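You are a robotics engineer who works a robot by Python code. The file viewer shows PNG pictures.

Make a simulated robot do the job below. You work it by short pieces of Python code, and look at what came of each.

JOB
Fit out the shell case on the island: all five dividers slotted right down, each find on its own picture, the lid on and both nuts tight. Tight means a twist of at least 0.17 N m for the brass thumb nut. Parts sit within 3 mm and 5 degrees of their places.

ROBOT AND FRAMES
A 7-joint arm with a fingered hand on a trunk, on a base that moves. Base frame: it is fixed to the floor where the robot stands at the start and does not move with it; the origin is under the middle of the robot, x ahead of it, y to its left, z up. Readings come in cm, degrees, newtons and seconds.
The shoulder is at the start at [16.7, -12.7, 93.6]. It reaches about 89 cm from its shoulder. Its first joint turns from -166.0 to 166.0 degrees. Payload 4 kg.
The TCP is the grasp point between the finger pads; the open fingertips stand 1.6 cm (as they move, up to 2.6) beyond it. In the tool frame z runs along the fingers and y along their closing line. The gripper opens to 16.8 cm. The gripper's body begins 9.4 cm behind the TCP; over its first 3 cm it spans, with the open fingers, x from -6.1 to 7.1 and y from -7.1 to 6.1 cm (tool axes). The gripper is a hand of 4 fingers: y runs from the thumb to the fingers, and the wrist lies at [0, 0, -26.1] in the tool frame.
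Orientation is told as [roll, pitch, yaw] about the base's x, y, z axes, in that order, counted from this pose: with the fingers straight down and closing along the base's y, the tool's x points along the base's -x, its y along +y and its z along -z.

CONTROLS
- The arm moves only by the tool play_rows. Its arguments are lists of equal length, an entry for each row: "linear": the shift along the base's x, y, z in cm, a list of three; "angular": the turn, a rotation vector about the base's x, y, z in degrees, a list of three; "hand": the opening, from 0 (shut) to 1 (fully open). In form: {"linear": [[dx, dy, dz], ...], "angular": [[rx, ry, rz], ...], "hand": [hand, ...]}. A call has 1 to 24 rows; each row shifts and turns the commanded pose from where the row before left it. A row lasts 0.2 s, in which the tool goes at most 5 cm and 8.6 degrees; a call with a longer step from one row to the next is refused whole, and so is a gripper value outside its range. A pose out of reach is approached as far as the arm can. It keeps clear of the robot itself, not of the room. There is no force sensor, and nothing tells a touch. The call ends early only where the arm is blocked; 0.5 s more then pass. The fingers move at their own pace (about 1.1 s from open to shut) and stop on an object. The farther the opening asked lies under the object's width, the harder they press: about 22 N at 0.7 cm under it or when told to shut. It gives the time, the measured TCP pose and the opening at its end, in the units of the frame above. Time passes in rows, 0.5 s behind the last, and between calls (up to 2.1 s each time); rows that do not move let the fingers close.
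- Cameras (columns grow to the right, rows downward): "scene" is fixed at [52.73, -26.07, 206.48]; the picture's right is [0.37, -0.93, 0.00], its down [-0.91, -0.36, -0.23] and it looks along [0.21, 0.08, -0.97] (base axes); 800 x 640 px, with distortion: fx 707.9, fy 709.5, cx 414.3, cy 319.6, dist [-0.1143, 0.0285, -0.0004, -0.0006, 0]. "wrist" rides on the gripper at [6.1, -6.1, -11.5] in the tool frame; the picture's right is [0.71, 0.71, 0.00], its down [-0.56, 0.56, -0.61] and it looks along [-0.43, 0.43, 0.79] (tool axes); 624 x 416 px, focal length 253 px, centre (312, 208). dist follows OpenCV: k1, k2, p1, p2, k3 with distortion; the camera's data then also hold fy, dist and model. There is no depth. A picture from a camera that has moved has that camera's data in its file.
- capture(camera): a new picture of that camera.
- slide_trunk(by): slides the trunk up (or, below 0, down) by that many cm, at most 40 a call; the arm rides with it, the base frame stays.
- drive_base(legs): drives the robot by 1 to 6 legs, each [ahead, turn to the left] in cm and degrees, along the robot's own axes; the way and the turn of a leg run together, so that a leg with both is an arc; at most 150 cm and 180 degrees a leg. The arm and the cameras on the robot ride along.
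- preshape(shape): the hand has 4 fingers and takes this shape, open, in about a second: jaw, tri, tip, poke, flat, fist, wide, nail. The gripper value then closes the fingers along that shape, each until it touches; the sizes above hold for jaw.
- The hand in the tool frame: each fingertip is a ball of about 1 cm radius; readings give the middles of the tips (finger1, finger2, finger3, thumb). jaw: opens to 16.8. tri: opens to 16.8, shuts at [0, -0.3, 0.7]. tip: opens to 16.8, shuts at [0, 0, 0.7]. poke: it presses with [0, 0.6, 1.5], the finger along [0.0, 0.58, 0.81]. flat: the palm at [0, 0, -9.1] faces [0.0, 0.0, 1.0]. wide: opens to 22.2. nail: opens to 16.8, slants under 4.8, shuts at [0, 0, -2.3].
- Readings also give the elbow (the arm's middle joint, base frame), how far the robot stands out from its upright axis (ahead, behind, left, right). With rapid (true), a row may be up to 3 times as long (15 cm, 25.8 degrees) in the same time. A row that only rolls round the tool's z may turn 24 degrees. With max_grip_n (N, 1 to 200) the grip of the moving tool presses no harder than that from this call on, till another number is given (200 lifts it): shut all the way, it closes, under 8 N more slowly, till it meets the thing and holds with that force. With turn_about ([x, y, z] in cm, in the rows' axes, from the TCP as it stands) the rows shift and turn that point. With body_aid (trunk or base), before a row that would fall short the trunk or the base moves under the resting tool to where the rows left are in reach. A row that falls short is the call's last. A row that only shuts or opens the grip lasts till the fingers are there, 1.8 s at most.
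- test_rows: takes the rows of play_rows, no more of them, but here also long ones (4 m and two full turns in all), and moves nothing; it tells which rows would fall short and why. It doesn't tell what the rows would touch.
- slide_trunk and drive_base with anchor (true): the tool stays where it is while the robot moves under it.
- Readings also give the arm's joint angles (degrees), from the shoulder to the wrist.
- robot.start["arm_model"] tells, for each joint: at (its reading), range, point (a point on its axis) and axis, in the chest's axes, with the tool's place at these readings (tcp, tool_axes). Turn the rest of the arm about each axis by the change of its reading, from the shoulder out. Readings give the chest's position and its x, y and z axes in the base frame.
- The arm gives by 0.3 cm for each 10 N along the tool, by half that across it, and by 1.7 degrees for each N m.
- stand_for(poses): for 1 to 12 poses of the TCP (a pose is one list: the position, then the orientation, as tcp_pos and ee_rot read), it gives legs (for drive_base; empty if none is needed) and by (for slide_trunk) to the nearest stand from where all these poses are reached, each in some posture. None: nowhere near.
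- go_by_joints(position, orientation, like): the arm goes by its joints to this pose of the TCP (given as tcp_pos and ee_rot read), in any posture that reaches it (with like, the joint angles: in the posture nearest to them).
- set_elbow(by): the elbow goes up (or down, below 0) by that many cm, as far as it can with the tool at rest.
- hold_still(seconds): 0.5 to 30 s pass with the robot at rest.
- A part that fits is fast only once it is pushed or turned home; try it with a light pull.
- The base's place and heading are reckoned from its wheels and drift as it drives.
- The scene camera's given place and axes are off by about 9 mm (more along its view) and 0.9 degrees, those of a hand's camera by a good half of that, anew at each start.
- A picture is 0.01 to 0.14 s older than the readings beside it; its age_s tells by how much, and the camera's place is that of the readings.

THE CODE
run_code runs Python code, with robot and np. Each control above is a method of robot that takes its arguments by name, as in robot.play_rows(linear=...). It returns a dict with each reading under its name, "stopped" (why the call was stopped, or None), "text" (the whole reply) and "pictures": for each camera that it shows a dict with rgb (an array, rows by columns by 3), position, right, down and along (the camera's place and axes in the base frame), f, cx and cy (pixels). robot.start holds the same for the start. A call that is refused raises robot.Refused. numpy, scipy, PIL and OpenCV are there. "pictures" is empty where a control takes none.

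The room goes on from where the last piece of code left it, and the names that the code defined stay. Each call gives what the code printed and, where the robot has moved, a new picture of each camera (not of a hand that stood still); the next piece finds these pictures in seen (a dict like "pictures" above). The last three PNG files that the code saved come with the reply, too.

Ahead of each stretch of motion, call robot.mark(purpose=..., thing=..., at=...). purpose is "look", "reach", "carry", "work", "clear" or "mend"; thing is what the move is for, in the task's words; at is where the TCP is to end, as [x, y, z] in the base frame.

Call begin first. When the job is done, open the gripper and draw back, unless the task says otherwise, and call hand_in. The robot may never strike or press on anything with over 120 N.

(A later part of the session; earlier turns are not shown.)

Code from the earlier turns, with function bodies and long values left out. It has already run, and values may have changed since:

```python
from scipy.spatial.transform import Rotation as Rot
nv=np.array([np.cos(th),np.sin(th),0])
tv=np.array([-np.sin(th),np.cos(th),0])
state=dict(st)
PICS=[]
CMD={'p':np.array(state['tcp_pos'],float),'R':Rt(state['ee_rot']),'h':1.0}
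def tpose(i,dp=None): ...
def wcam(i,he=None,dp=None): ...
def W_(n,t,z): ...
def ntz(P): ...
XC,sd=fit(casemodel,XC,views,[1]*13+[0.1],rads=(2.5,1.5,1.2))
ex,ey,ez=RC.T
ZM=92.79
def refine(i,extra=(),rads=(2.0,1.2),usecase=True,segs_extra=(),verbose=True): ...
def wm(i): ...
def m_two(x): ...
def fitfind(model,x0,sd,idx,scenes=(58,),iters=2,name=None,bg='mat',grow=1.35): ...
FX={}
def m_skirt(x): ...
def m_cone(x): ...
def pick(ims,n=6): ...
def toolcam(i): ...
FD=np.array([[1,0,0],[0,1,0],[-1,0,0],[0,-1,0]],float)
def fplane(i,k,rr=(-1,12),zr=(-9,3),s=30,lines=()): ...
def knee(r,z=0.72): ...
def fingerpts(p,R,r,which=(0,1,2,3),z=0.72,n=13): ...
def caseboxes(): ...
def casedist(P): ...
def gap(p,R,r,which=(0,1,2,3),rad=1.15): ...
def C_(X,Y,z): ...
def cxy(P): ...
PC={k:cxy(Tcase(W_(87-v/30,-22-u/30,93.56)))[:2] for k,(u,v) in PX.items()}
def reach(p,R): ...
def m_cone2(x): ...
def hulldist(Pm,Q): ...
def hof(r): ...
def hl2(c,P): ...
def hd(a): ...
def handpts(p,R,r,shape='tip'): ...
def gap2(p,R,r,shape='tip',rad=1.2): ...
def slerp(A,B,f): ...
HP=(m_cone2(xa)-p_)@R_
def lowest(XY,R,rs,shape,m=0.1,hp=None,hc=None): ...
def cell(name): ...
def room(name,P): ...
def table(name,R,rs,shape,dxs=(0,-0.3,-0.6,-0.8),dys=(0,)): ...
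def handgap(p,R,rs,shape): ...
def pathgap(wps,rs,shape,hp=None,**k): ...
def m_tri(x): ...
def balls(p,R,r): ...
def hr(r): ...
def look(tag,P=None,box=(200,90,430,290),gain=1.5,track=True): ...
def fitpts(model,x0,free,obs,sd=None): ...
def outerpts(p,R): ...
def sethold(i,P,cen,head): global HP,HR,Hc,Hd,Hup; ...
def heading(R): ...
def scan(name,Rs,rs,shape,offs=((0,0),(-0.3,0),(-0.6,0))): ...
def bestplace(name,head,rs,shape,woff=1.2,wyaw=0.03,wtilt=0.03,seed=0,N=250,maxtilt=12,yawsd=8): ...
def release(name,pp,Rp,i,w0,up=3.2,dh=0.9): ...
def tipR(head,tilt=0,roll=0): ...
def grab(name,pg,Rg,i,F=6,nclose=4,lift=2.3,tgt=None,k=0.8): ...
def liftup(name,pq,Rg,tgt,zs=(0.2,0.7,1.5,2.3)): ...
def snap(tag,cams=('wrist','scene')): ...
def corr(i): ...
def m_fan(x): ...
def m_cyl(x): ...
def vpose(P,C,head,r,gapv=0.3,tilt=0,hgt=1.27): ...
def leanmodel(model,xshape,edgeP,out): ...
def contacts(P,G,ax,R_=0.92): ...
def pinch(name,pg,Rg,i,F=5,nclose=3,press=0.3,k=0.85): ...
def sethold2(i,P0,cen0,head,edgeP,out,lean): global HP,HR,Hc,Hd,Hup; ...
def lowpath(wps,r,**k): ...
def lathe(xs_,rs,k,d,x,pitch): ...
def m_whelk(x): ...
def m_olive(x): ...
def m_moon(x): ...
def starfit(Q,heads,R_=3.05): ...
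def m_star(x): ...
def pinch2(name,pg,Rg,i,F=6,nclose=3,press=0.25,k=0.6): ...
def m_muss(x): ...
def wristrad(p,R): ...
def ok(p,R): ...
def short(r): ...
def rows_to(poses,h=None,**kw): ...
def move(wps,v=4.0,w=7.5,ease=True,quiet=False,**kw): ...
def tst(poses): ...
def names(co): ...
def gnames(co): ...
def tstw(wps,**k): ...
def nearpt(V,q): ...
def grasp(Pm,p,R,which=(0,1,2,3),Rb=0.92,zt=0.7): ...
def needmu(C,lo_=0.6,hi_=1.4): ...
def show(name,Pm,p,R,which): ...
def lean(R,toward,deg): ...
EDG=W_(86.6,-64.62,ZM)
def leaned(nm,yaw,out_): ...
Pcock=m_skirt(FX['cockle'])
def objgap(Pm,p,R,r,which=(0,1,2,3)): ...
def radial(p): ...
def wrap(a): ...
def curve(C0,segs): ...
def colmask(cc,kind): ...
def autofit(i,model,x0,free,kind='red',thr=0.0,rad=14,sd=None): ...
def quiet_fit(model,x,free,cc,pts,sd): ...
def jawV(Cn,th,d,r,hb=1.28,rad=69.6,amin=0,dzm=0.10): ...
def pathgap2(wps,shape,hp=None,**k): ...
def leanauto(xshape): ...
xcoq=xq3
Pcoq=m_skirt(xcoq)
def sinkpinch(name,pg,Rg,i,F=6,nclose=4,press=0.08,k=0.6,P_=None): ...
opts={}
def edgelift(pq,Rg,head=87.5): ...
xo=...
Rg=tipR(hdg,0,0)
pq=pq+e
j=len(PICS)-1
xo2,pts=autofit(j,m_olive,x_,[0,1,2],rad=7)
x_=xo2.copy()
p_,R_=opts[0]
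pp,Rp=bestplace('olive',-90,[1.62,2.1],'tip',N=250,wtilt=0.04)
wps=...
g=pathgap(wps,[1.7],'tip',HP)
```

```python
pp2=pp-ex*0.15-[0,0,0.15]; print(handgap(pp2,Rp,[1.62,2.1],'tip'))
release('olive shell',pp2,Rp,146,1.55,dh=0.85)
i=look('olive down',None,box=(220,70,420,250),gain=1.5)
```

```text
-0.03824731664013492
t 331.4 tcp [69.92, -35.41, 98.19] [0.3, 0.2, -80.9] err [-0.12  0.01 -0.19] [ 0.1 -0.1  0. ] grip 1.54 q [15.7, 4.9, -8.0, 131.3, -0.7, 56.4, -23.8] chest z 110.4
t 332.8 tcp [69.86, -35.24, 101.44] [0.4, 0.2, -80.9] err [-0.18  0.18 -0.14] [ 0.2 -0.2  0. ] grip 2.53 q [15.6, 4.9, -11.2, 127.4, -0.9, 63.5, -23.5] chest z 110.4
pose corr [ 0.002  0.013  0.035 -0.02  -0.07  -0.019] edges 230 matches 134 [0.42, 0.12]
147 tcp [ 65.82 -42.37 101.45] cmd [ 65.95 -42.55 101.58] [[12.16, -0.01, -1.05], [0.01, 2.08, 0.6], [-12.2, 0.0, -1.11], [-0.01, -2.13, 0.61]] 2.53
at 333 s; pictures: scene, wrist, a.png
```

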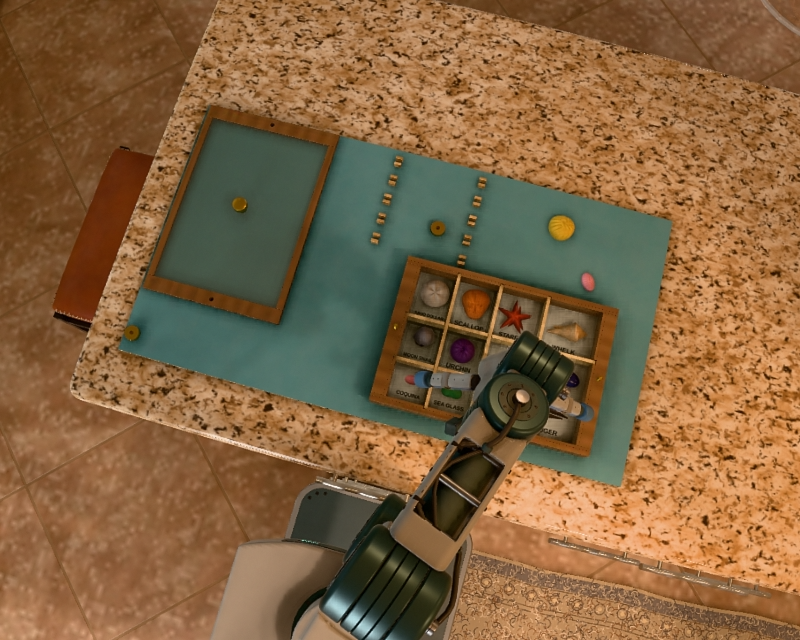

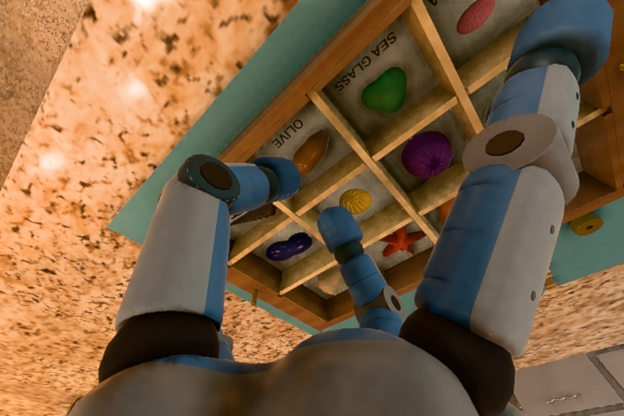

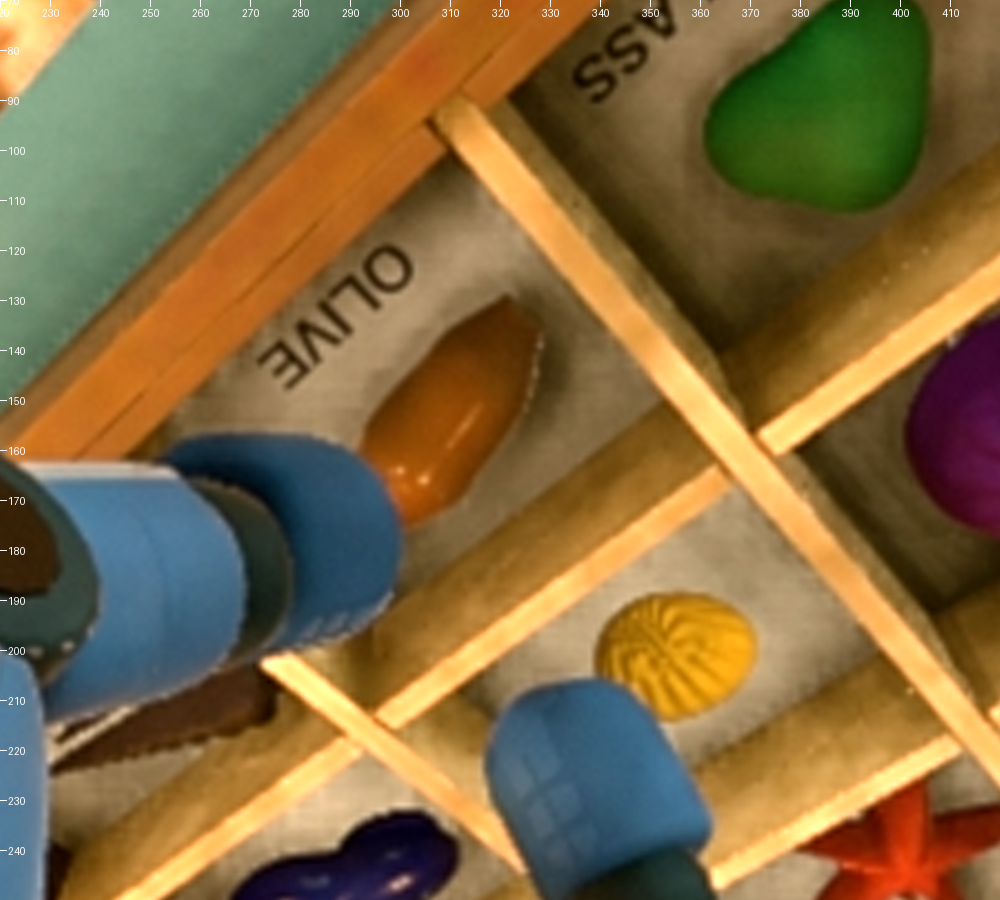

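```python
print(xcoq.round(2))
Gq=W_(xcoq[0],xcoq[1],0)+hd(30)*0.7
for head in (34,38,42,46,50):
    Rj=tipR(head); pj=Gq+[0,0,ZM+1.95]
    print(head,'outer',round(casedist(outerpts(pj,Rj)).min()-1.25,2),'pinch',round(casedist(fingerpts(pj,Rj,2.45,(1,3),n=25)).min()-1.15,2),round(wristrad(pj,Rj)[0],1),objgap(Pcoq,pj,Rj,2.45,(1,3)),[ntz(pj+Rj@np.array([12.35,0,-1.2]))])
    print('    cockle',objgap(Pcock,pj,Rj,11.0,(0,)))
```

```text
[ 89.4  -52.6  209.26   1.67   1.07   0.69   0.22]
34 outer -1.25 pinch 1.46 68.5 0.72 [array([100.24, -45.35,  95.94])]
    cockle -0.85
38 outer -1.25 pinch 1.21 68.5 0.68 [array([ 99.73, -44.65,  95.94])]
    cockle -0.95
42 outer -1.06 pinch 0.98 68.5 0.65 [array([ 99.18, -43.99,  95.94])]
    cockle -0.88
46 outer -0.63 pinch 0.76 68.5 0.6 [array([ 98.58, -43.37,  95.94])]
    cockle -0.63
50 outer -0.29 pinch 0.57 68.5 0.56 [array([ 97.94, -42.79,  95.94])]
    cockle -0.23
at 333 s; pictures: none, as the robot has not moved
```

```python
xk,pts=autofit(124,m_skirt,FX['cockle'],[0,1],kind='red',rad=8); Pcock=m_skirt(xk)
def tipV(Cn,th,d,r,hb=1.25,rad=70.0,lat=0):
    M=Cn-hd(th)*d+hd(th+90)*lat; ph=radial(M)
    for a in np.arange(0,35,0.25):
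        R_=lean(tipR(th-180),ph,a); B=np.array([[0,r,0.7],[0,-r,0.7]])@R_.T
        p_=M-B.mean(0); p_[2]=ZM+hb-B[:,2].min()
        if wristrad(p_,R_)[0]<=rad: break
    return p_,R_,a,round(abs(B[0,2]-B[1,2]),2)
def openouter(p_,R_):
    Q=np.linspace([12.35,-1.2],knee(12.35,-1.2),16); return p_+np.concatenate([np.outer(Q[:,0],FD[k])+np.outer(Q[:,1],[0,0,1]) for k in (0,2)])@R_.T
Ck=W_(xk[0],xk[1],0); rk=1.55
segs=[(0.0,246),(0.8,246),(1.4,246),(1.6,246),(1.6,246),(1.6,245),(1.6,243),(1.6,240),(1.6,237),(1.6,235),(1.6,234),(1.6,234),(1.5,236),(1.3,239),(0.8,242)]
PK=[]
for Cn,th in curve((Ck,246),segs):
    p_,R_,a,dz=tipV(Cn,th,2.25,rk); PK.append((p_,R_)); O_=openouter(p_,R_)
    print(ntz(Cn)[:2],th,'lean',a,'dz',dz,'tcp',ntz(p_),round(handgap(p_,R_,[rk],'tip'),1),objgap(Pcoq,p_,R_,rk,(1,3)),round(np.hypot(*(Cn-W_(90.85,-51.8,0))[:2])-2.25,1),round(O_[:,2].min()-ZM,1))
p0,Rk0,a,_=tipV(Ck,246,3.1,rk,rad=69.6); print(a,ntz(p0),objgap(Pcock,p0,Rk0,rk,(1,3)),objgap(Pcock,*PK[0],rk,(1,)),objgap(Pcock,*PK[0],rk,(3,)))
print(tst([(W_(85,-44,102),lean(tipR(70),170,5)),(p0+[0,0,2.0]-hd(0)*0.8,Rk0),(p0,Rk0)]+PK))
```

```text
[ 97.59 -46.25   0.11] [ 2.4  1.5  1.6  1.7  1.7  1.5  0.5  0.5  0.7  0.5  0.5  0.2 -0.2 -0.   0.5  1.2  1.9  2.5  1.8  1.3  0.5  0.1  0.3  0.3  0.5  1.   1.   1.5  2.3  2.5  3.
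 -0.1  0.6  1.2  1.2  1.9  0.   0. ]
[ 97.59 -46.25] 246 lean 9.75 dz 0.51 tcp [ 98.39 -44.17  94.99] 7.0 9.29 6.5 2.9
[ 97.27 -46.98] 246 lean 9.25 dz 0.49 tcp [ 98.07 -44.9   94.98] 6.7 8.52 5.8 3.0
[ 96.7  -48.26] 246 lean 8.75 dz 0.46 tcp [ 97.51 -46.18  94.96] 6.1 7.2 4.6 3.0
[ 96.05 -49.72] 246 lean 8.25 dz 0.44 tcp [ 96.87 -47.64  94.95] 5.6 5.7 3.3 3.1
[ 95.4  -51.19] 246 lean 7.75 dz 0.41 tcp [ 96.22 -49.1   94.94] 5.3 4.26 2.3 3.1
[ 94.73 -52.64] 245 lean 7.25 dz 0.39 tcp [ 95.6  -50.58  94.93] 4.9 2.97 1.7 3.1
[ 94.03 -54.08] 243 lean 7.0 dz 0.37 tcp [ 94.97 -52.05  94.92] 4.4 1.94 1.7 3.1
[ 93.27 -55.49] 240 lean 6.5 dz 0.35 tcp [ 94.32 -53.51  94.91] 3.9 1.32 2.2 3.1
[ 92.43 -56.85] 237 lean 6.25 dz 0.33 tcp [ 93.59 -54.94  94.9 ] 3.4 1.22 3.0 3.0
[ 91.54 -58.18] 235 lean 5.5 dz 0.29 tcp [ 92.77 -56.31  94.88] 2.8 1.57 4.2 3.0
[ 90.61 -59.48] 234 lean 5.0 dz 0.26 tcp [ 91.88 -57.63  94.87] 2.2 2.27 5.4 3.0
[ 89.67 -60.77] 234 lean 4.25 dz 0.23 tcp [ 90.94 -58.93  94.85] 1.4 3.28 6.8 3.1
[ 88.81 -62.  ] 236 lean 3.5 dz 0.19 tcp [ 90.03 -60.12  94.83] 0.6 4.46 8.2 3.1
[ 88.11 -63.1 ] 239 lean 3.0 dz 0.16 tcp [ 89.24 -61.15  94.82] 0.6 5.64 9.4 3.2
[ 87.72 -63.79] 242 lean 2.75 dz 0.15 tcp [ 88.74 -61.79  94.81] 1.2 6.45 10.1 3.2
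11.0 [ 98.72 -43.39  95.02] 0.58 0.28 -0.05
every row is in reach
at 333 s; pictures: scene, wrist
```

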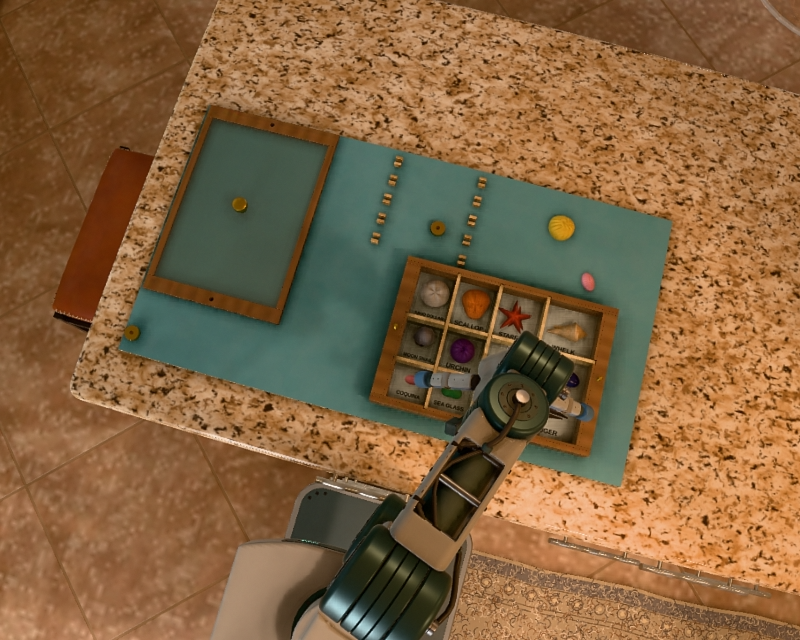

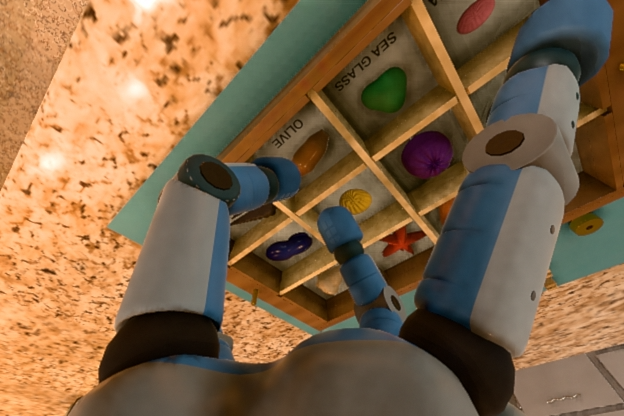

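```python
segs=[(0.0,246),(0.8,246),(1.4,246),(1.7,246),(1.7,246),(1.7,246),(1.7,245),(1.7,243),(1.7,240),(1.7,236),(1.7,232),(1.6,229),(1.4,228),(1.0,229),(0.5,230)]
PK=[]
for Cn,th in curve((Ck,246),segs):
    p_,R_,a,dz=tipV(Cn,th,2.25,rk); PK.append((p_,R_))
print(ntz(Cn),[round(handgap(p_,R_,[rk],'tip'),1) for p_,R_ in PK])
wps=[(CMD['p']+nv*5+[0,0,0.8],slerp(CMD['R'],Rk0,0.2),None),(W_(90,-43,101.3),slerp(CMD['R'],Rk0,0.8),hr(rk)),(p0+[0,0,2.2]-nv*0.6,Rk0,hr(rk),3.0)]
g=pathgap2(wps,'tip',v=4.5); print(g,tstw(wps,v=4.5)); assert min(g)>0.8
robot.mark(purpose='reach',thing='cockle',at=p0.round(1).tolist())
move(wps,v=4.5,max_grip_n=15)
i=look('cockle pre',Pcock,box=(200,110,400,290),gain=1.2)
```

```text
[ 87.53 -63.72   0.  ] [np.float64(7.0), np.float64(6.7), np.float64(6.1), np.float64(5.5), np.float64(5.3), np.float64(4.7), np.float64(4.2), np.float64(3.6), np.float64(3.1), np.float64(2.6), np.float64(2.1), np.float64(1.5), np.float64(0.9), np.float64(0.7), np.float64(0.8)]
[3.5, 3.8, 3.5, 3.6, 2.9, 2.7, 2.9, 3.9, 5.1, 6.3] (10, 'every row is in reach')
t 335.3 tcp [101.88, -32.83, 96.96] [10.8, 2.7, -107.8] err [-0.24  0.07 -0.26] [ 0.2 -0.1 -0. ] grip 1.21 q [8.9, 2.8, 53.6, 44.8, -1.5, 70.6, 13.2] chest z 110.4
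pose corr [ 0.009  0.096 -0.016 -0.025  0.108 -0.079] edges 49 matches 89 [0.52, 0.15]
148 tcp [ 97.92 -43.26  96.93] cmd [ 98.12 -43.39  97.22] [[12.49, 0.02, -1.33], [0.02, 1.62, 0.72], [-12.39, 0.01, -1.33], [0.01, -1.63, 0.61]] 1.21
at 335 s; pictures: scene, wrist, a.png
```

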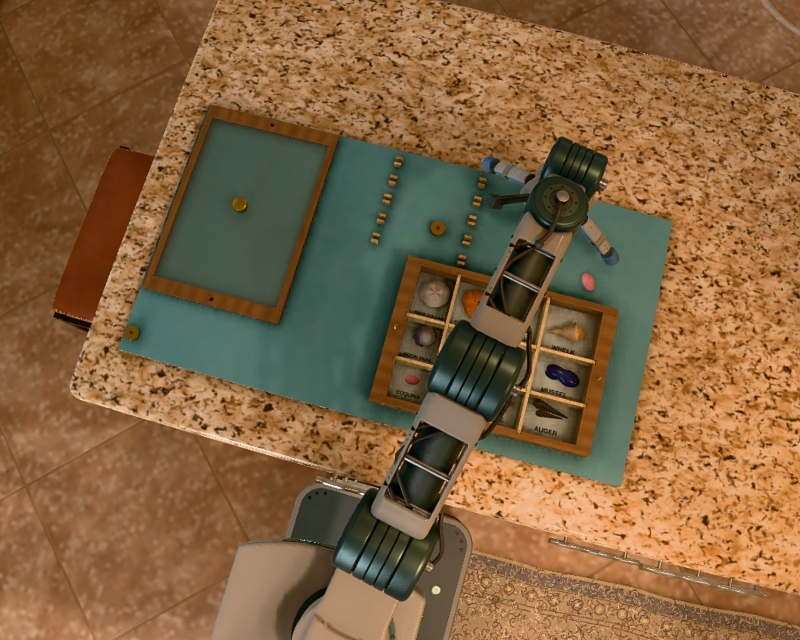

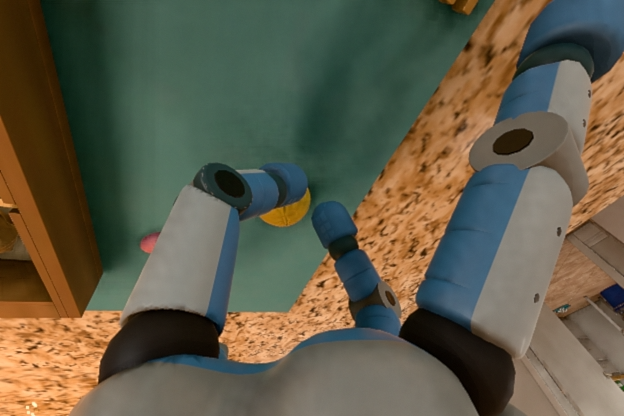

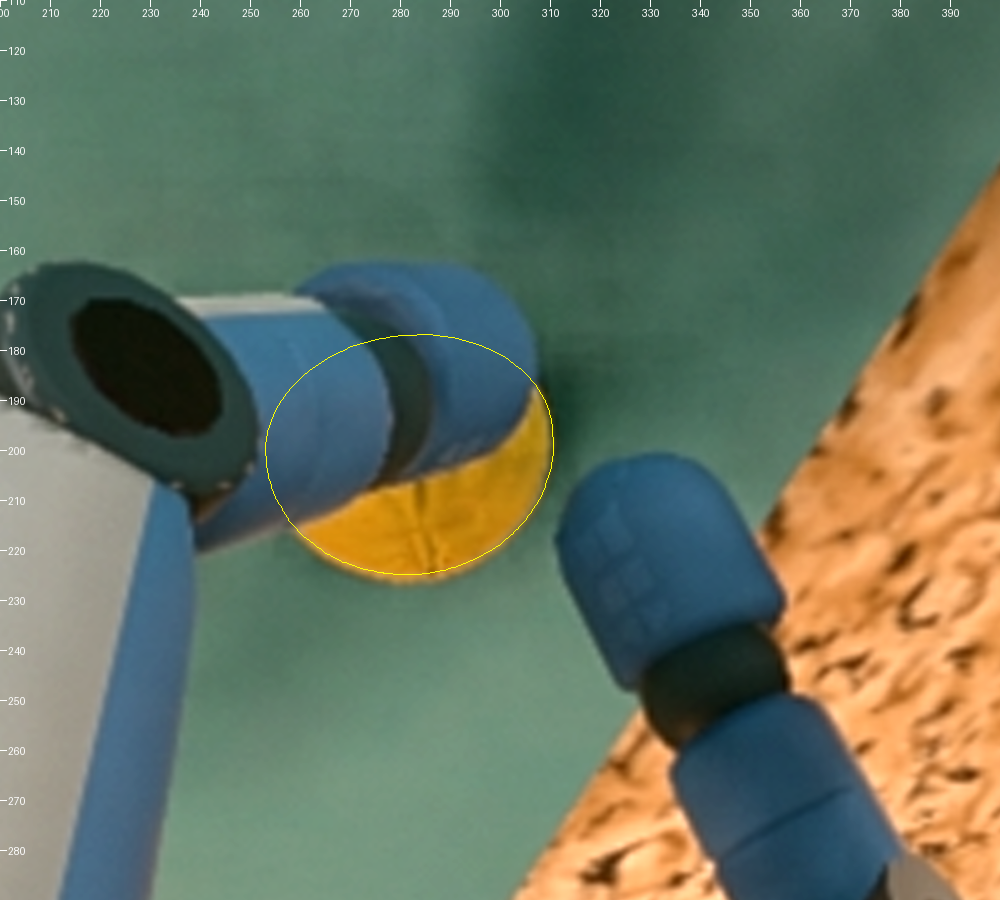

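```python
bb=corr(148)*np.array([0.6,0.6,0.65])
rows_to([(p0+bb+[0,0,1.1]-nv*0.2,Rk0),(p0+bb+[0,0,0.3],Rk0),(p0+bb,Rk0)]); print(state['fingertips'])
robot.mark(purpose='work',thing='cockle',at=PK[-1][0].round(1).tolist())
rows_to([(p_+[0,0,0.13]+nv*0.08,R_) for p_,R_ in PK])
x_=xk.copy(); x_[:2]=[87.53,-63.72]
i=look('cockle mid',m_skirt(x_),box=(200,110,400,290),gain=1.2)
```

```text
t 336.2 tcp [102.71, -32.83, 95.11] [10.9, 2.7, -107.7] err [-0.14  0.08 -0.09] [ 0.2 -0.2  0.1] grip 1.21 q [9.1, 2.5, 57.7, 41.1, -1.5, 70.0, 13.2] chest z 110.4
[[12.49, 0.02, -1.33], [0.02, 1.62, 0.72], [-12.39, 0.01, -1.33], [0.01, -1.63, 0.61]]
t 339.5 tcp [94.79, -52.42, 94.75] [3.2, 0.7, -123.8] err [-0.22 -0.09 -0.2 ] [-0.  -0.   0.2] grip 1.21 q [20.5, 8.7, 60.2, 36.1, -0.9, 80.3, 10.8] chest z 110.4
pose corr [ 0.028  0.098  0.077 -0.025 -0.052 -0.061] edges 51 matches 93 [0.32, 0.14]
149 tcp [ 88.89 -61.93  94.77] cmd [ 89.02 -61.98  94.95] [[12.49, 0.02, -1.33], [0.02, 1.62, 0.72], [-12.39, 0.01, -1.33], [0.01, -1.63, 0.61]] 1.21
at 340 s; pictures: scene, wrist, a.png
```

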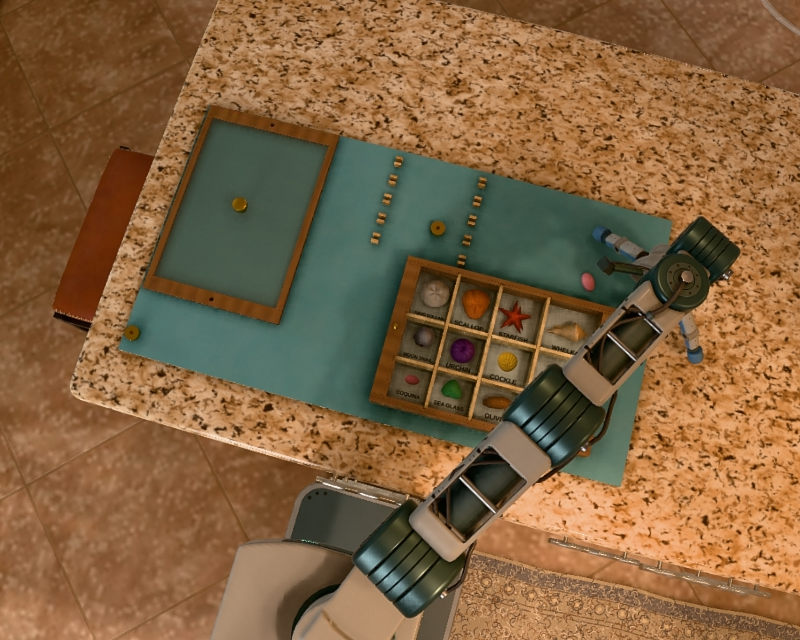

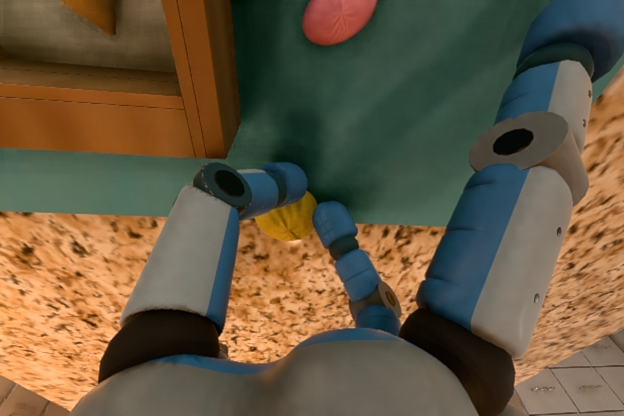

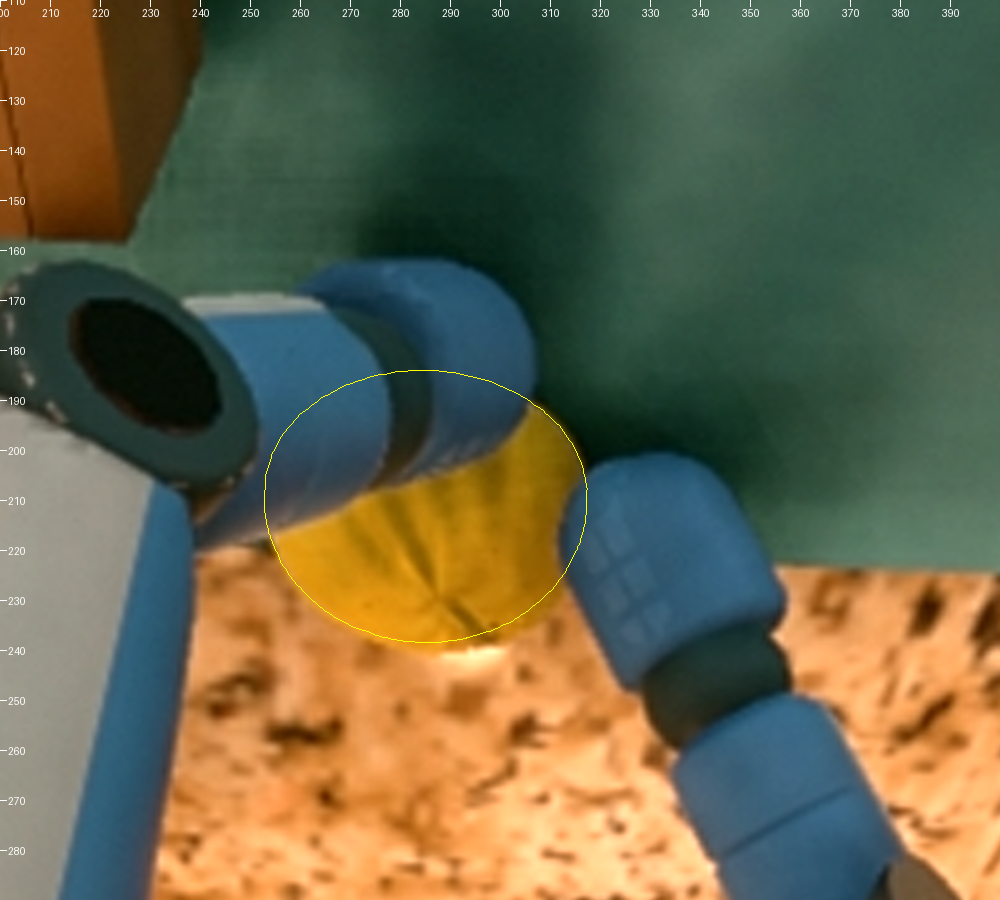

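```python
PK2=[]
for Cn,th in [(W_(87.2,-64.3,0),234),(W_(86.75,-65.1,0),239),(W_(86.45,-65.7,0),242)]:
    p_,R_,a,dz=tipV(Cn,th,2.25,rk); PK2.append((p_+[0,0,0.15]+nv*0.1-tv*0.03,R_))
print([round(handgap(p_,R_,[rk],'tip'),1) for p_,R_ in PK2])
rows_to(PK2)
def twotips(Cn,an,af,rad_,hb,radlim=70.2):
    A_=Cn+hd(an)*rad_; B_=Cn+hd(af)*rad_; M=(A_+B_)/2; d=B_-A_; head=np.degrees(np.arctan2(d@tv,d@nv))+90; r=np.linalg.norm(d)/2
    p_,R_,a,dz=tipV(M,head+180,0,r,hb=hb,rad=radlim); return p_,R_,hr(r)
Cn=W_(86.5,-65.7,0)
TR=[twotips(Cn,*a_) for a_ in [(100,24,3.35,1.55),(118,18,3.8,1.6),(141,10,3.9,1.6),(163,3,3.9,1.55),(177,-1,3.9,1.35)]]
print([(ntz(p_).tolist(),round(h_,2),round(handgap(p_,R_,[0.93+8.4*h_],'tip'),1)) for p_,R_,h_ in TR],[round(np.degrees(Rot.from_matrix(a_[1]@b_[1].T).magnitude()),1) for a_,b_ in zip(TR,[(0,CMD['R'])]+TR)])
```

```text
[np.float64(1.4), np.float64(2.3), np.float64(3.0)]
t 340.6 tcp [93.57, -54.15, 94.91] [2.5, 0.2, -111.9] err [-0.19  0.08 -0.04] [ 0.1 -0.3  0.1] grip 1.21 q [22.8, 8.6, 60.0, 36.3, -2.9, 81.3, -1.4] chest z 110.4
[([87.72, -63.36, 95.1], 0.13, np.float64(2.6)), ([87.4, -63.43, 95.15], 0.24, np.float64(2.8)), ([86.89, -64.13, 95.15], 0.31, np.float64(2.8)), ([86.57, -65.02, 95.13], 0.35, np.float64(1.3)), ([86.48, -65.62, 94.96], 0.35, np.float64(0.5))] [np.float64(0.5), np.float64(6.0), np.float64(7.5), np.float64(7.5), np.float64(5.0)]
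at 341 s; pictures: scene, wrist
```

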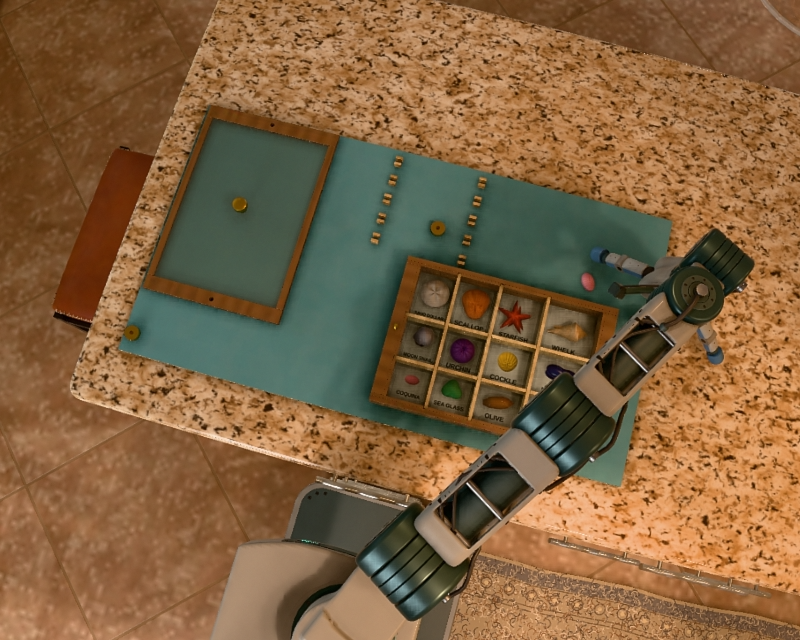

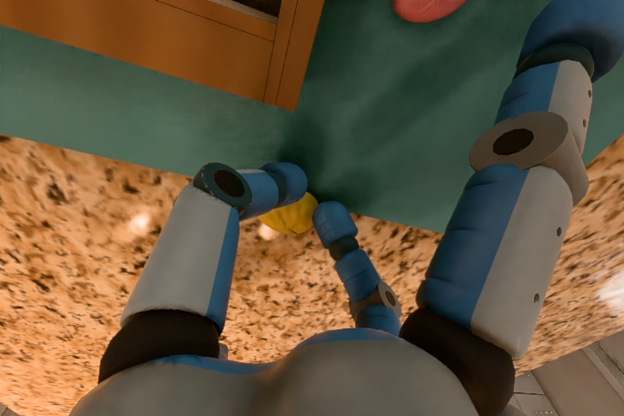

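```python
robot.mark(purpose='reach',thing='cockle',at=W_(86.5,-65.8,93.7).round(1).tolist())
hs=[0.22,0.31,0.35,0.35,0.35]
rows_to([(p_+nv*0.12+[0,0,0.05],R_,h_) for (p_,R_,_),h_ in zip(TR,hs)])
mK,angK=leanauto(xk)
i=look('cockle leaning',mK(np.array([86.45,-65.7,0])),box=(220,110,420,290),gain=1.2)
```

```text
t 342.1 tcp [92.91, -56.13, 94.97] [2.0, -0.9, -85.7] err [-0.08  0.08 -0.04] [ 0.1 -0.2  0.3] grip 5.74 q [26.2, 6.1, 62.2, 32.2, -2.7, 83.5, -28.6] chest z 110.4
pose corr [-0.026  0.039 -0.04   0.006 -0.04  -0.022] edges 6 matches 84 [0.08, 0.12]
150 tcp [ 86.61 -65.54  94.9 ] cmd [ 86.6  -65.62  95.01] [[12.49, 0.02, -1.33], [0.0, 3.92, 0.73], [-12.39, 0.01, -1.33], [-0.03, -3.92, 0.7]] 5.74
at 342 s; pictures: scene, wrist, a.png
```

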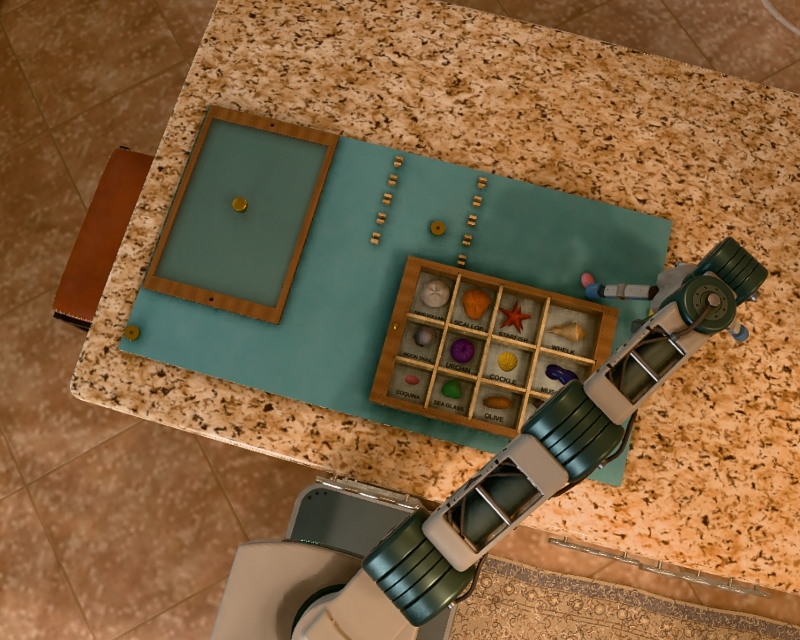

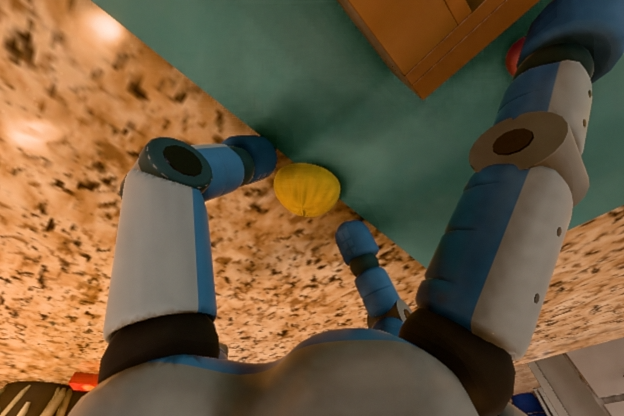

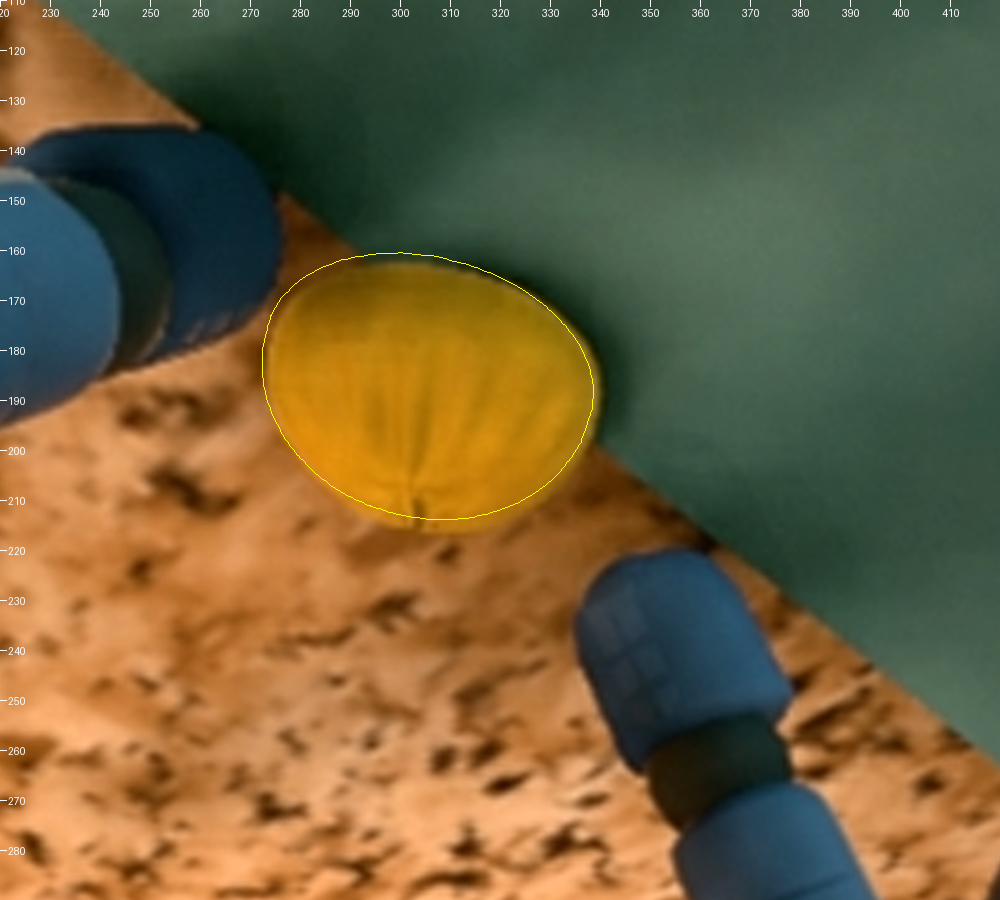

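```python
cc=wcam(150)
pts=[(283,166),(299,162.3),(315,164.5),(330,172),(339,183),(340,193),(335,203),(323,213),(308,216.8),(294,213),(281,203),(273.5,187),(275,175)]
xl=fitpts(mK,np.array([86.5,-65.7,0]),[0,1],[(cc,pts)]); Pm=mK(xl); print(angK(xl))
Rg=tipR(89,-1.3,-0.9); G=W_(min(xl[0],86.6),-65.92,93.08); pg=G-Rg[:,2]*0.7
show('cockle',Pm,pg,Rg,(1,3)); print(round(handgap(pg,Rg,[3.9,3.0],'tip'),2))
def sinkpinch(name,pg,Rg,i,F=6,nclose=4,press=0.38,k=0.6):
    pq=pg+corr(i)*k; Ra=CMD['R'].copy(); pa=CMD['p'].copy()
    rows_to([(pa+(pq-pa)*np.array([min(1,f*1.5),min(1,f*1.5),f]),slerp(Ra,Rg,f)) for f in (0.45,0.85,1.0)])
    snap('at '+name); j=len(PICS)-1; refine(j,verbose=False); e=pg-tpose(j)[0]; print(j,'off by',ntz(-e),PICS[j]['state']['fingertips'])
    e=np.clip(e,-0.15,0.15); e[abs(e)<0.05]=0; pq=pq+e
    rows_to([(pq,Rg,0.0)]*nclose+[(pq-[0,0,press*f],Rg,0.0) for f in (0.35,0.7,1,1)],max_grip_n=F)
    return pq
pq=sinkpinch('cockle',pg,Rg,150)
i=look('cockle grip',Pm,box=(220,110,420,290),gain=1.2)
```

```text
[ 86.6  -65.74   0.  ] [ 0.7  0.2  0.2  0.5  0.8  0.5 -0.2  0.4  1.5  0.9  0.2  0.4  0.5  0.  -0. ]
16.65668487548828
cockle mu 0.39 r [3.0, 3.05] elev [18, 18] balls [[89.6, -65.97, 93.13], [83.55, -65.87, 93.03]] rad 70.6
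0.45
t 343.3 tcp [92.85, -56.48, 94.02] [0.8, -1.1, -85.0] err [-0.15  0.06  0.18] [0.2 0.1 0. ] grip 5.74 q [27.3, 3.5, 65.9, 27.4, 6.5, 85.4, -37.0] chest z 110.41
151 off by [-0.11 -0.01  0.03] [[12.49, 0.02, -1.33], [0.0, 3.92, 0.73], [-12.39, 0.01, -1.33], [0.07, -3.81, 0.65]]
t 345.4 tcp [92.97, -56.3, 93.87] [1.0, -1.0, -84.9] err [-0.15  0.24  0.41] [ 0.3 -0.1  0.1] grip 3.72 q [26.9, 4.2, 65.8, 27.7, 4.2, 85.2, -35.1] chest z 110.47
pose corr [-0.123 -0.097 -0.077 -0.029  0.025 -0.07 ] edges 4 matches 72 [0.33, 0.12]
152 tcp [ 86.49 -65.81  93.75] cmd [ 86.7  -65.96  93.46] [[10.93, 0.04, -0.13], [0.0, 2.64, 0.75], [-10.3, 0.03, 0.12], [0.08, -2.8, 0.64]] 3.72
at 345 s; pictures: scene, wrist, a.png
```

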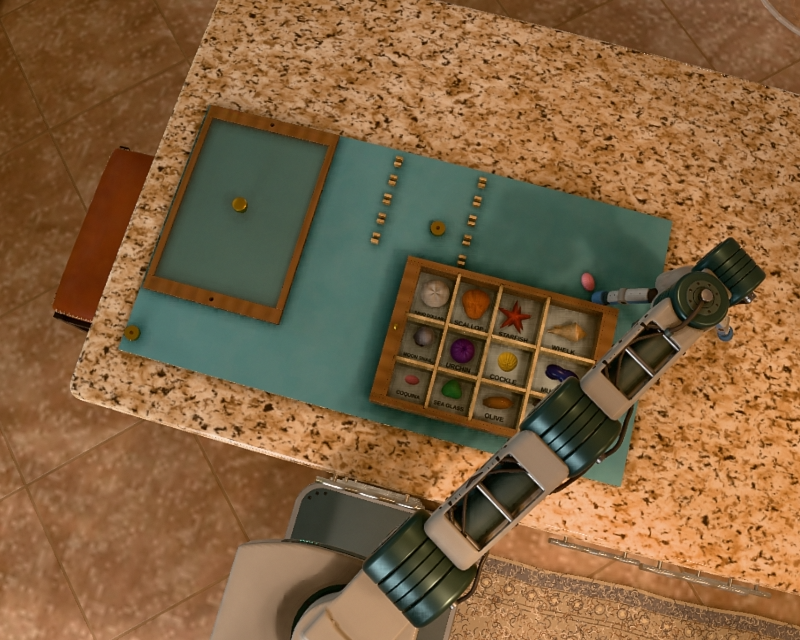

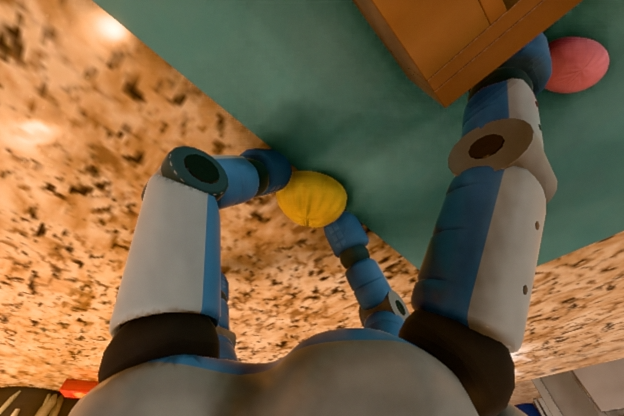

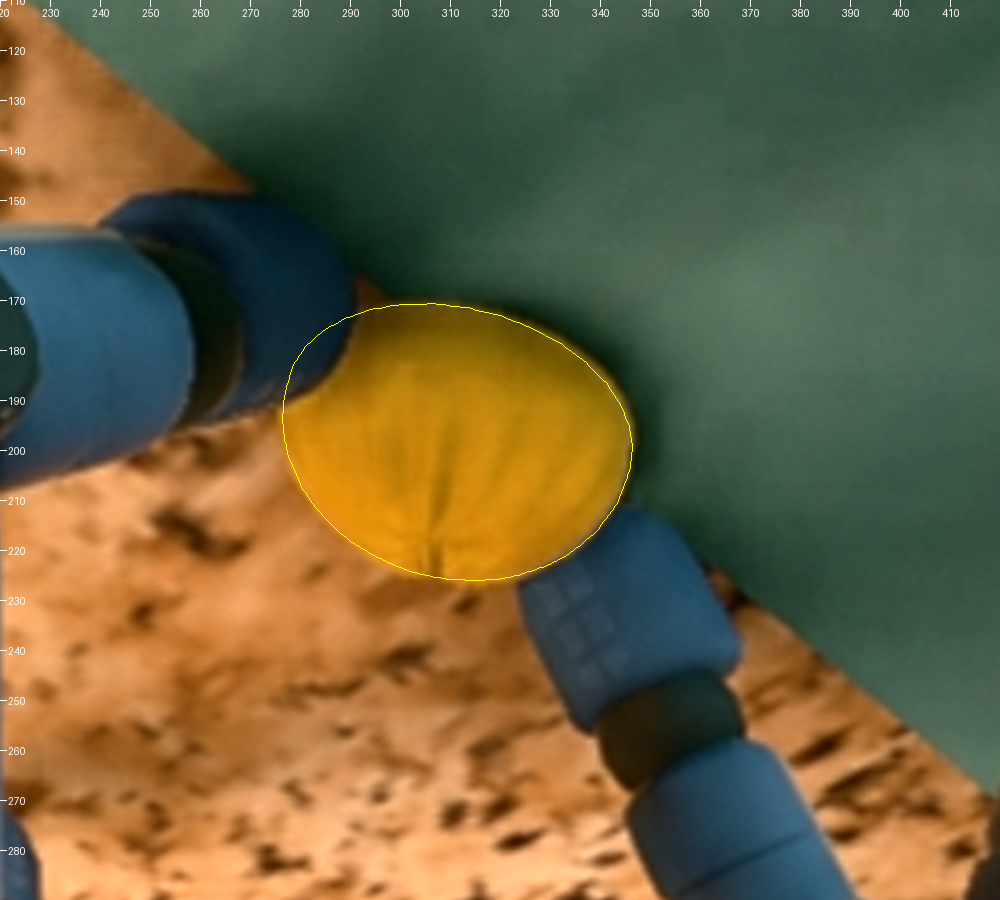

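```python
x_=xk.copy(); x_[:3]=[xl[0]+0.02,xl[1],0]
sethold2(152,m_skirt(x_),W_(x_[0],x_[1],0),90,EDG,-tv,16.7)
robot.mark(purpose='carry',thing='cockle',at=C_(*PC['cockle'],98).round(1).tolist())
pq2=pq-nv*0.1
rows_to([(pq2+nv*0.05-[0,0,0.2],Rg,0.0),(pq2+[0,0,0.1],slerp(Rg,lean(tipR(88.5),150,2.5),0.3),0.0),(pq2+[0,0,0.5],slerp(Rg,lean(tipR(88.5),150,2.5),0.6),0.0),(pq2+[0,0,1.1],lean(tipR(88.2),150,2.7),0.0)])
i=look('cockle lifted','held',box=(220,110,420,290),gain=1.2)
```

```text
t 346.8 tcp [92.83, -56.51, 94.86] [2.3, -1.2, -85.5] err [-0.19  0.04 -0.08] [0.1 0.1 0.3] grip 3.69 q [25.3, 7.2, 61.5, 33.7, -0.6, 82.2, -31.1] chest z 110.51
pose corr [ 0.016  0.059 -0.066 -0.053  0.047  0.011] edges 4 matches 87 [0.32, 0.12]
153 tcp [ 86.51 -65.9   94.76] cmd [ 86.6  -65.96  94.94] [[9.75, -0.02, 0.53], [0.0, 2.64, 0.75], [-9.82, -0.02, 0.57], [0.04, -2.96, 0.63]] 3.69
at 347 s; pictures: scene, wrist, a.png
```

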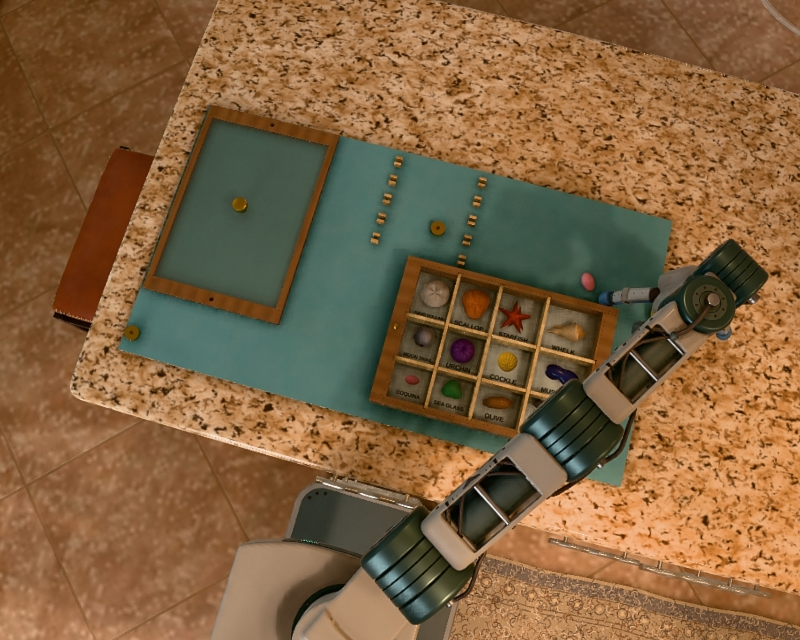

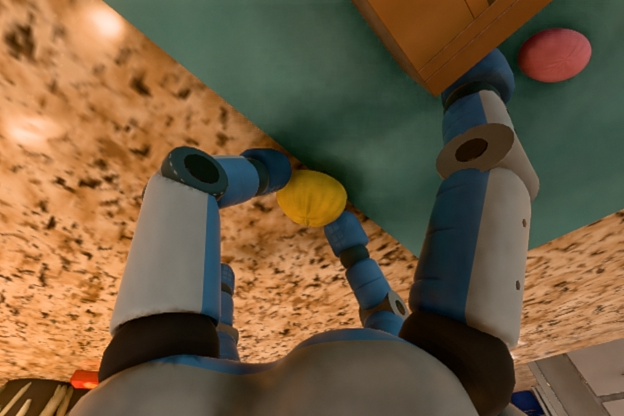

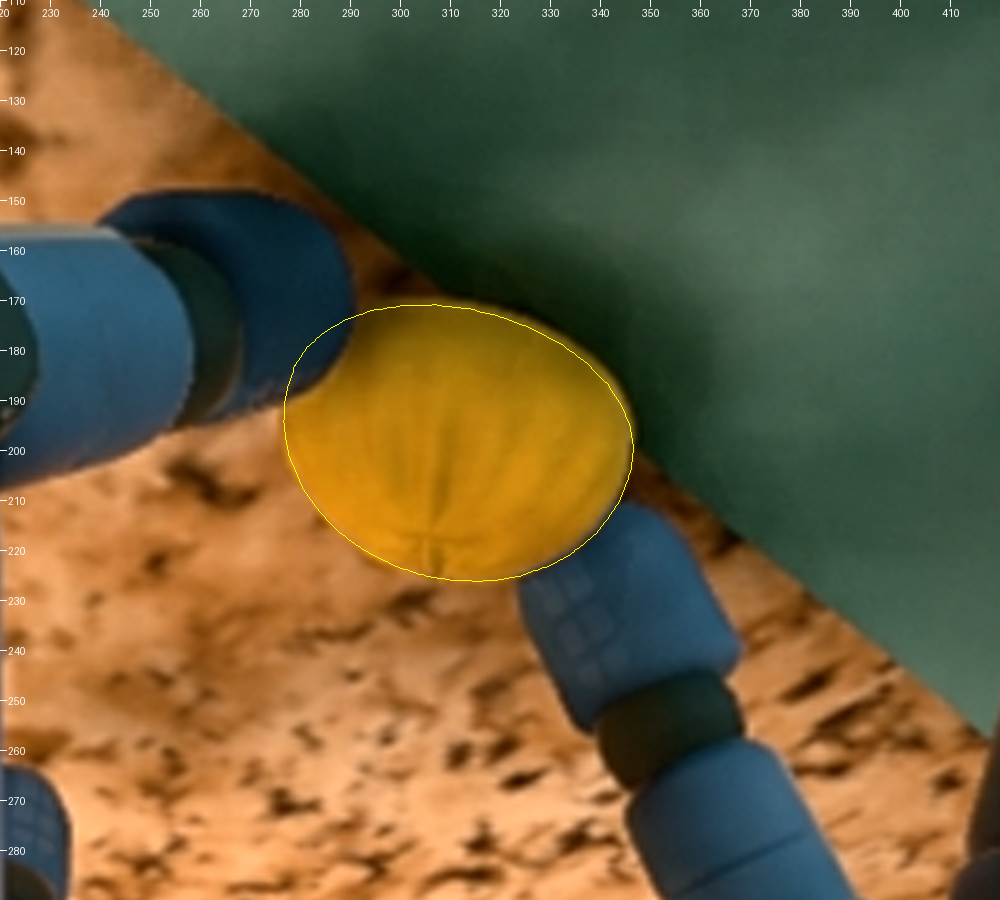

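```python
opts={}
for head in (45,70,90,115,140,180):
    opts[head]=bestplace('cockle',head,[2.8,3.3],'tip',N=160,wyaw=0.002,yawsd=8,maxtilt=13,wtilt=0.04)
    p_,R_=opts[head]; O_=outerpts(p_,R_); print('    low outer',cxy(O_[O_[:,2].argmin()]))
```

```text
cockle x [-1.63 -0.78 -5.66 -0.14 -0.06] heading 44 eul [   6.  -14. -133.] tcp [-0.38 -2.   97.87] drop 3.05 room [1.69 0.5  1.35 1.52] cost 3.33
    low outer [ 6.64  4.06 94.95]
cockle x [-22.42  -2.09  -7.34  -0.05  -0.03] heading 48 eul [   8.  -14. -129.] tcp [-0.34 -1.93 97.83] drop 3.02 room [1.79 0.41 1.38 1.48] cost 3.45
    low outer [ 6.3   4.53 94.9 ]
cockle x [-0.59 12.9   1.38 -0.02 -0.1 ] heading 89 eul [ -1.  -5. -85.] tcp [-0.32 -2.36 98.83] drop 3.98 room [1.81 0.37 1.33 1.61] cost 4.52
    low outer [-0.12  7.26 97.42]
cockle x [20.47  6.9  -1.98 -0.09  0.07] heading 136 eul [  8. -14. -41.] tcp [-0.62 -2.22 97.83] drop 3.01 room [1.74 0.44 1.5  1.41] cost 3.43
    low outer [-6.84  4.64 94.9 ]
cockle x [-2.01  2.99  0.15 -0.   -0.03] heading 138 eul [  3. -16. -37.] tcp [-0.49 -2.25 98.07] drop 3.24 room [1.82 0.35 1.37 1.5 ] cost 3.37
    low outer [-7.12  4.11 94.89]
cockle x [-3.59  2.2  12.79  0.06 -0.07] heading 177 eul [ 2. -5.  1.] tcp [-0.13 -2.46 99.13] drop 4.29 room [1.93 0.31 1.34 1.54] cost 4.83
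    low outer [-9.71 -1.64 97.73]
at 347 s; pictures: none, as the robot has not moved
```

```python
_caseboxes=caseboxes
FILL={'scallop':1.6,'glass':1.4,'urchin':2.1,'starfish':1.2,'whelk':2.7,'moon':2.3,'mussel':1.2,'auger':1.8,'olive':1.6,'sand':1.2}
def caseboxes():
    return np.vstack([_caseboxes()]+[[*cell(k),93.56+h_] for k,h_ in FILL.items()])
for head in (45,135):
  for sd_ in (0,1):
    opts[head,sd_]=bestplace('cockle',head,[2.8,3.3],'tip',N=220,wyaw=0.002,yawsd=6,maxtilt=11,wtilt=0.03,seed=sd_)
    p_,R_=opts[head,sd_]; O_=outerpts(p_,R_); print('    low outer',cxy(O_[O_[:,2].argmin()]),round(casedist(O_).min()-1.25,2))
```

```text
cockle x [-6.06  6.54 -8.79  0.01  0.02] heading 39 eul [   1.   -7. -136.] tcp [-0.28 -2.1  98.23] drop 3.38 room [1.84 0.36 1.44 1.45] cost 3.72
    low outer [ 7.28  3.77 96.49] 0.08
cockle x [-1.73  5.64 -9.39  0.01  0.03] heading 43 eul [   3.   -7. -132.] tcp [-0.31 -2.05 98.26] drop 3.42 room [1.85 0.37 1.45 1.44] cost 3.75
    low outer [ 6.83  4.29 96.49] 0.08
cockle x [5.46 8.58 6.72 0.   0.  ] heading 141 eul [  3.  -7. -35.] tcp [-0.34 -2.35 98.08] drop 3.23 room [1.84 0.35 1.43 1.48] cost 3.57
    low outer [-7.53  3.94 96.3 ] 0.09
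cockle x [ 4.97  8.36  6.75 -0.07  0.04] heading 140 eul [  3.  -7. -35.] tcp [-0.41 -2.3  98.09] drop 3.24 room [1.77 0.42 1.47 1.43] cost 3.58
    low outer [-7.55  4.04 96.29] 0.08
at 347 s; pictures: none, as the robot has not moved
```

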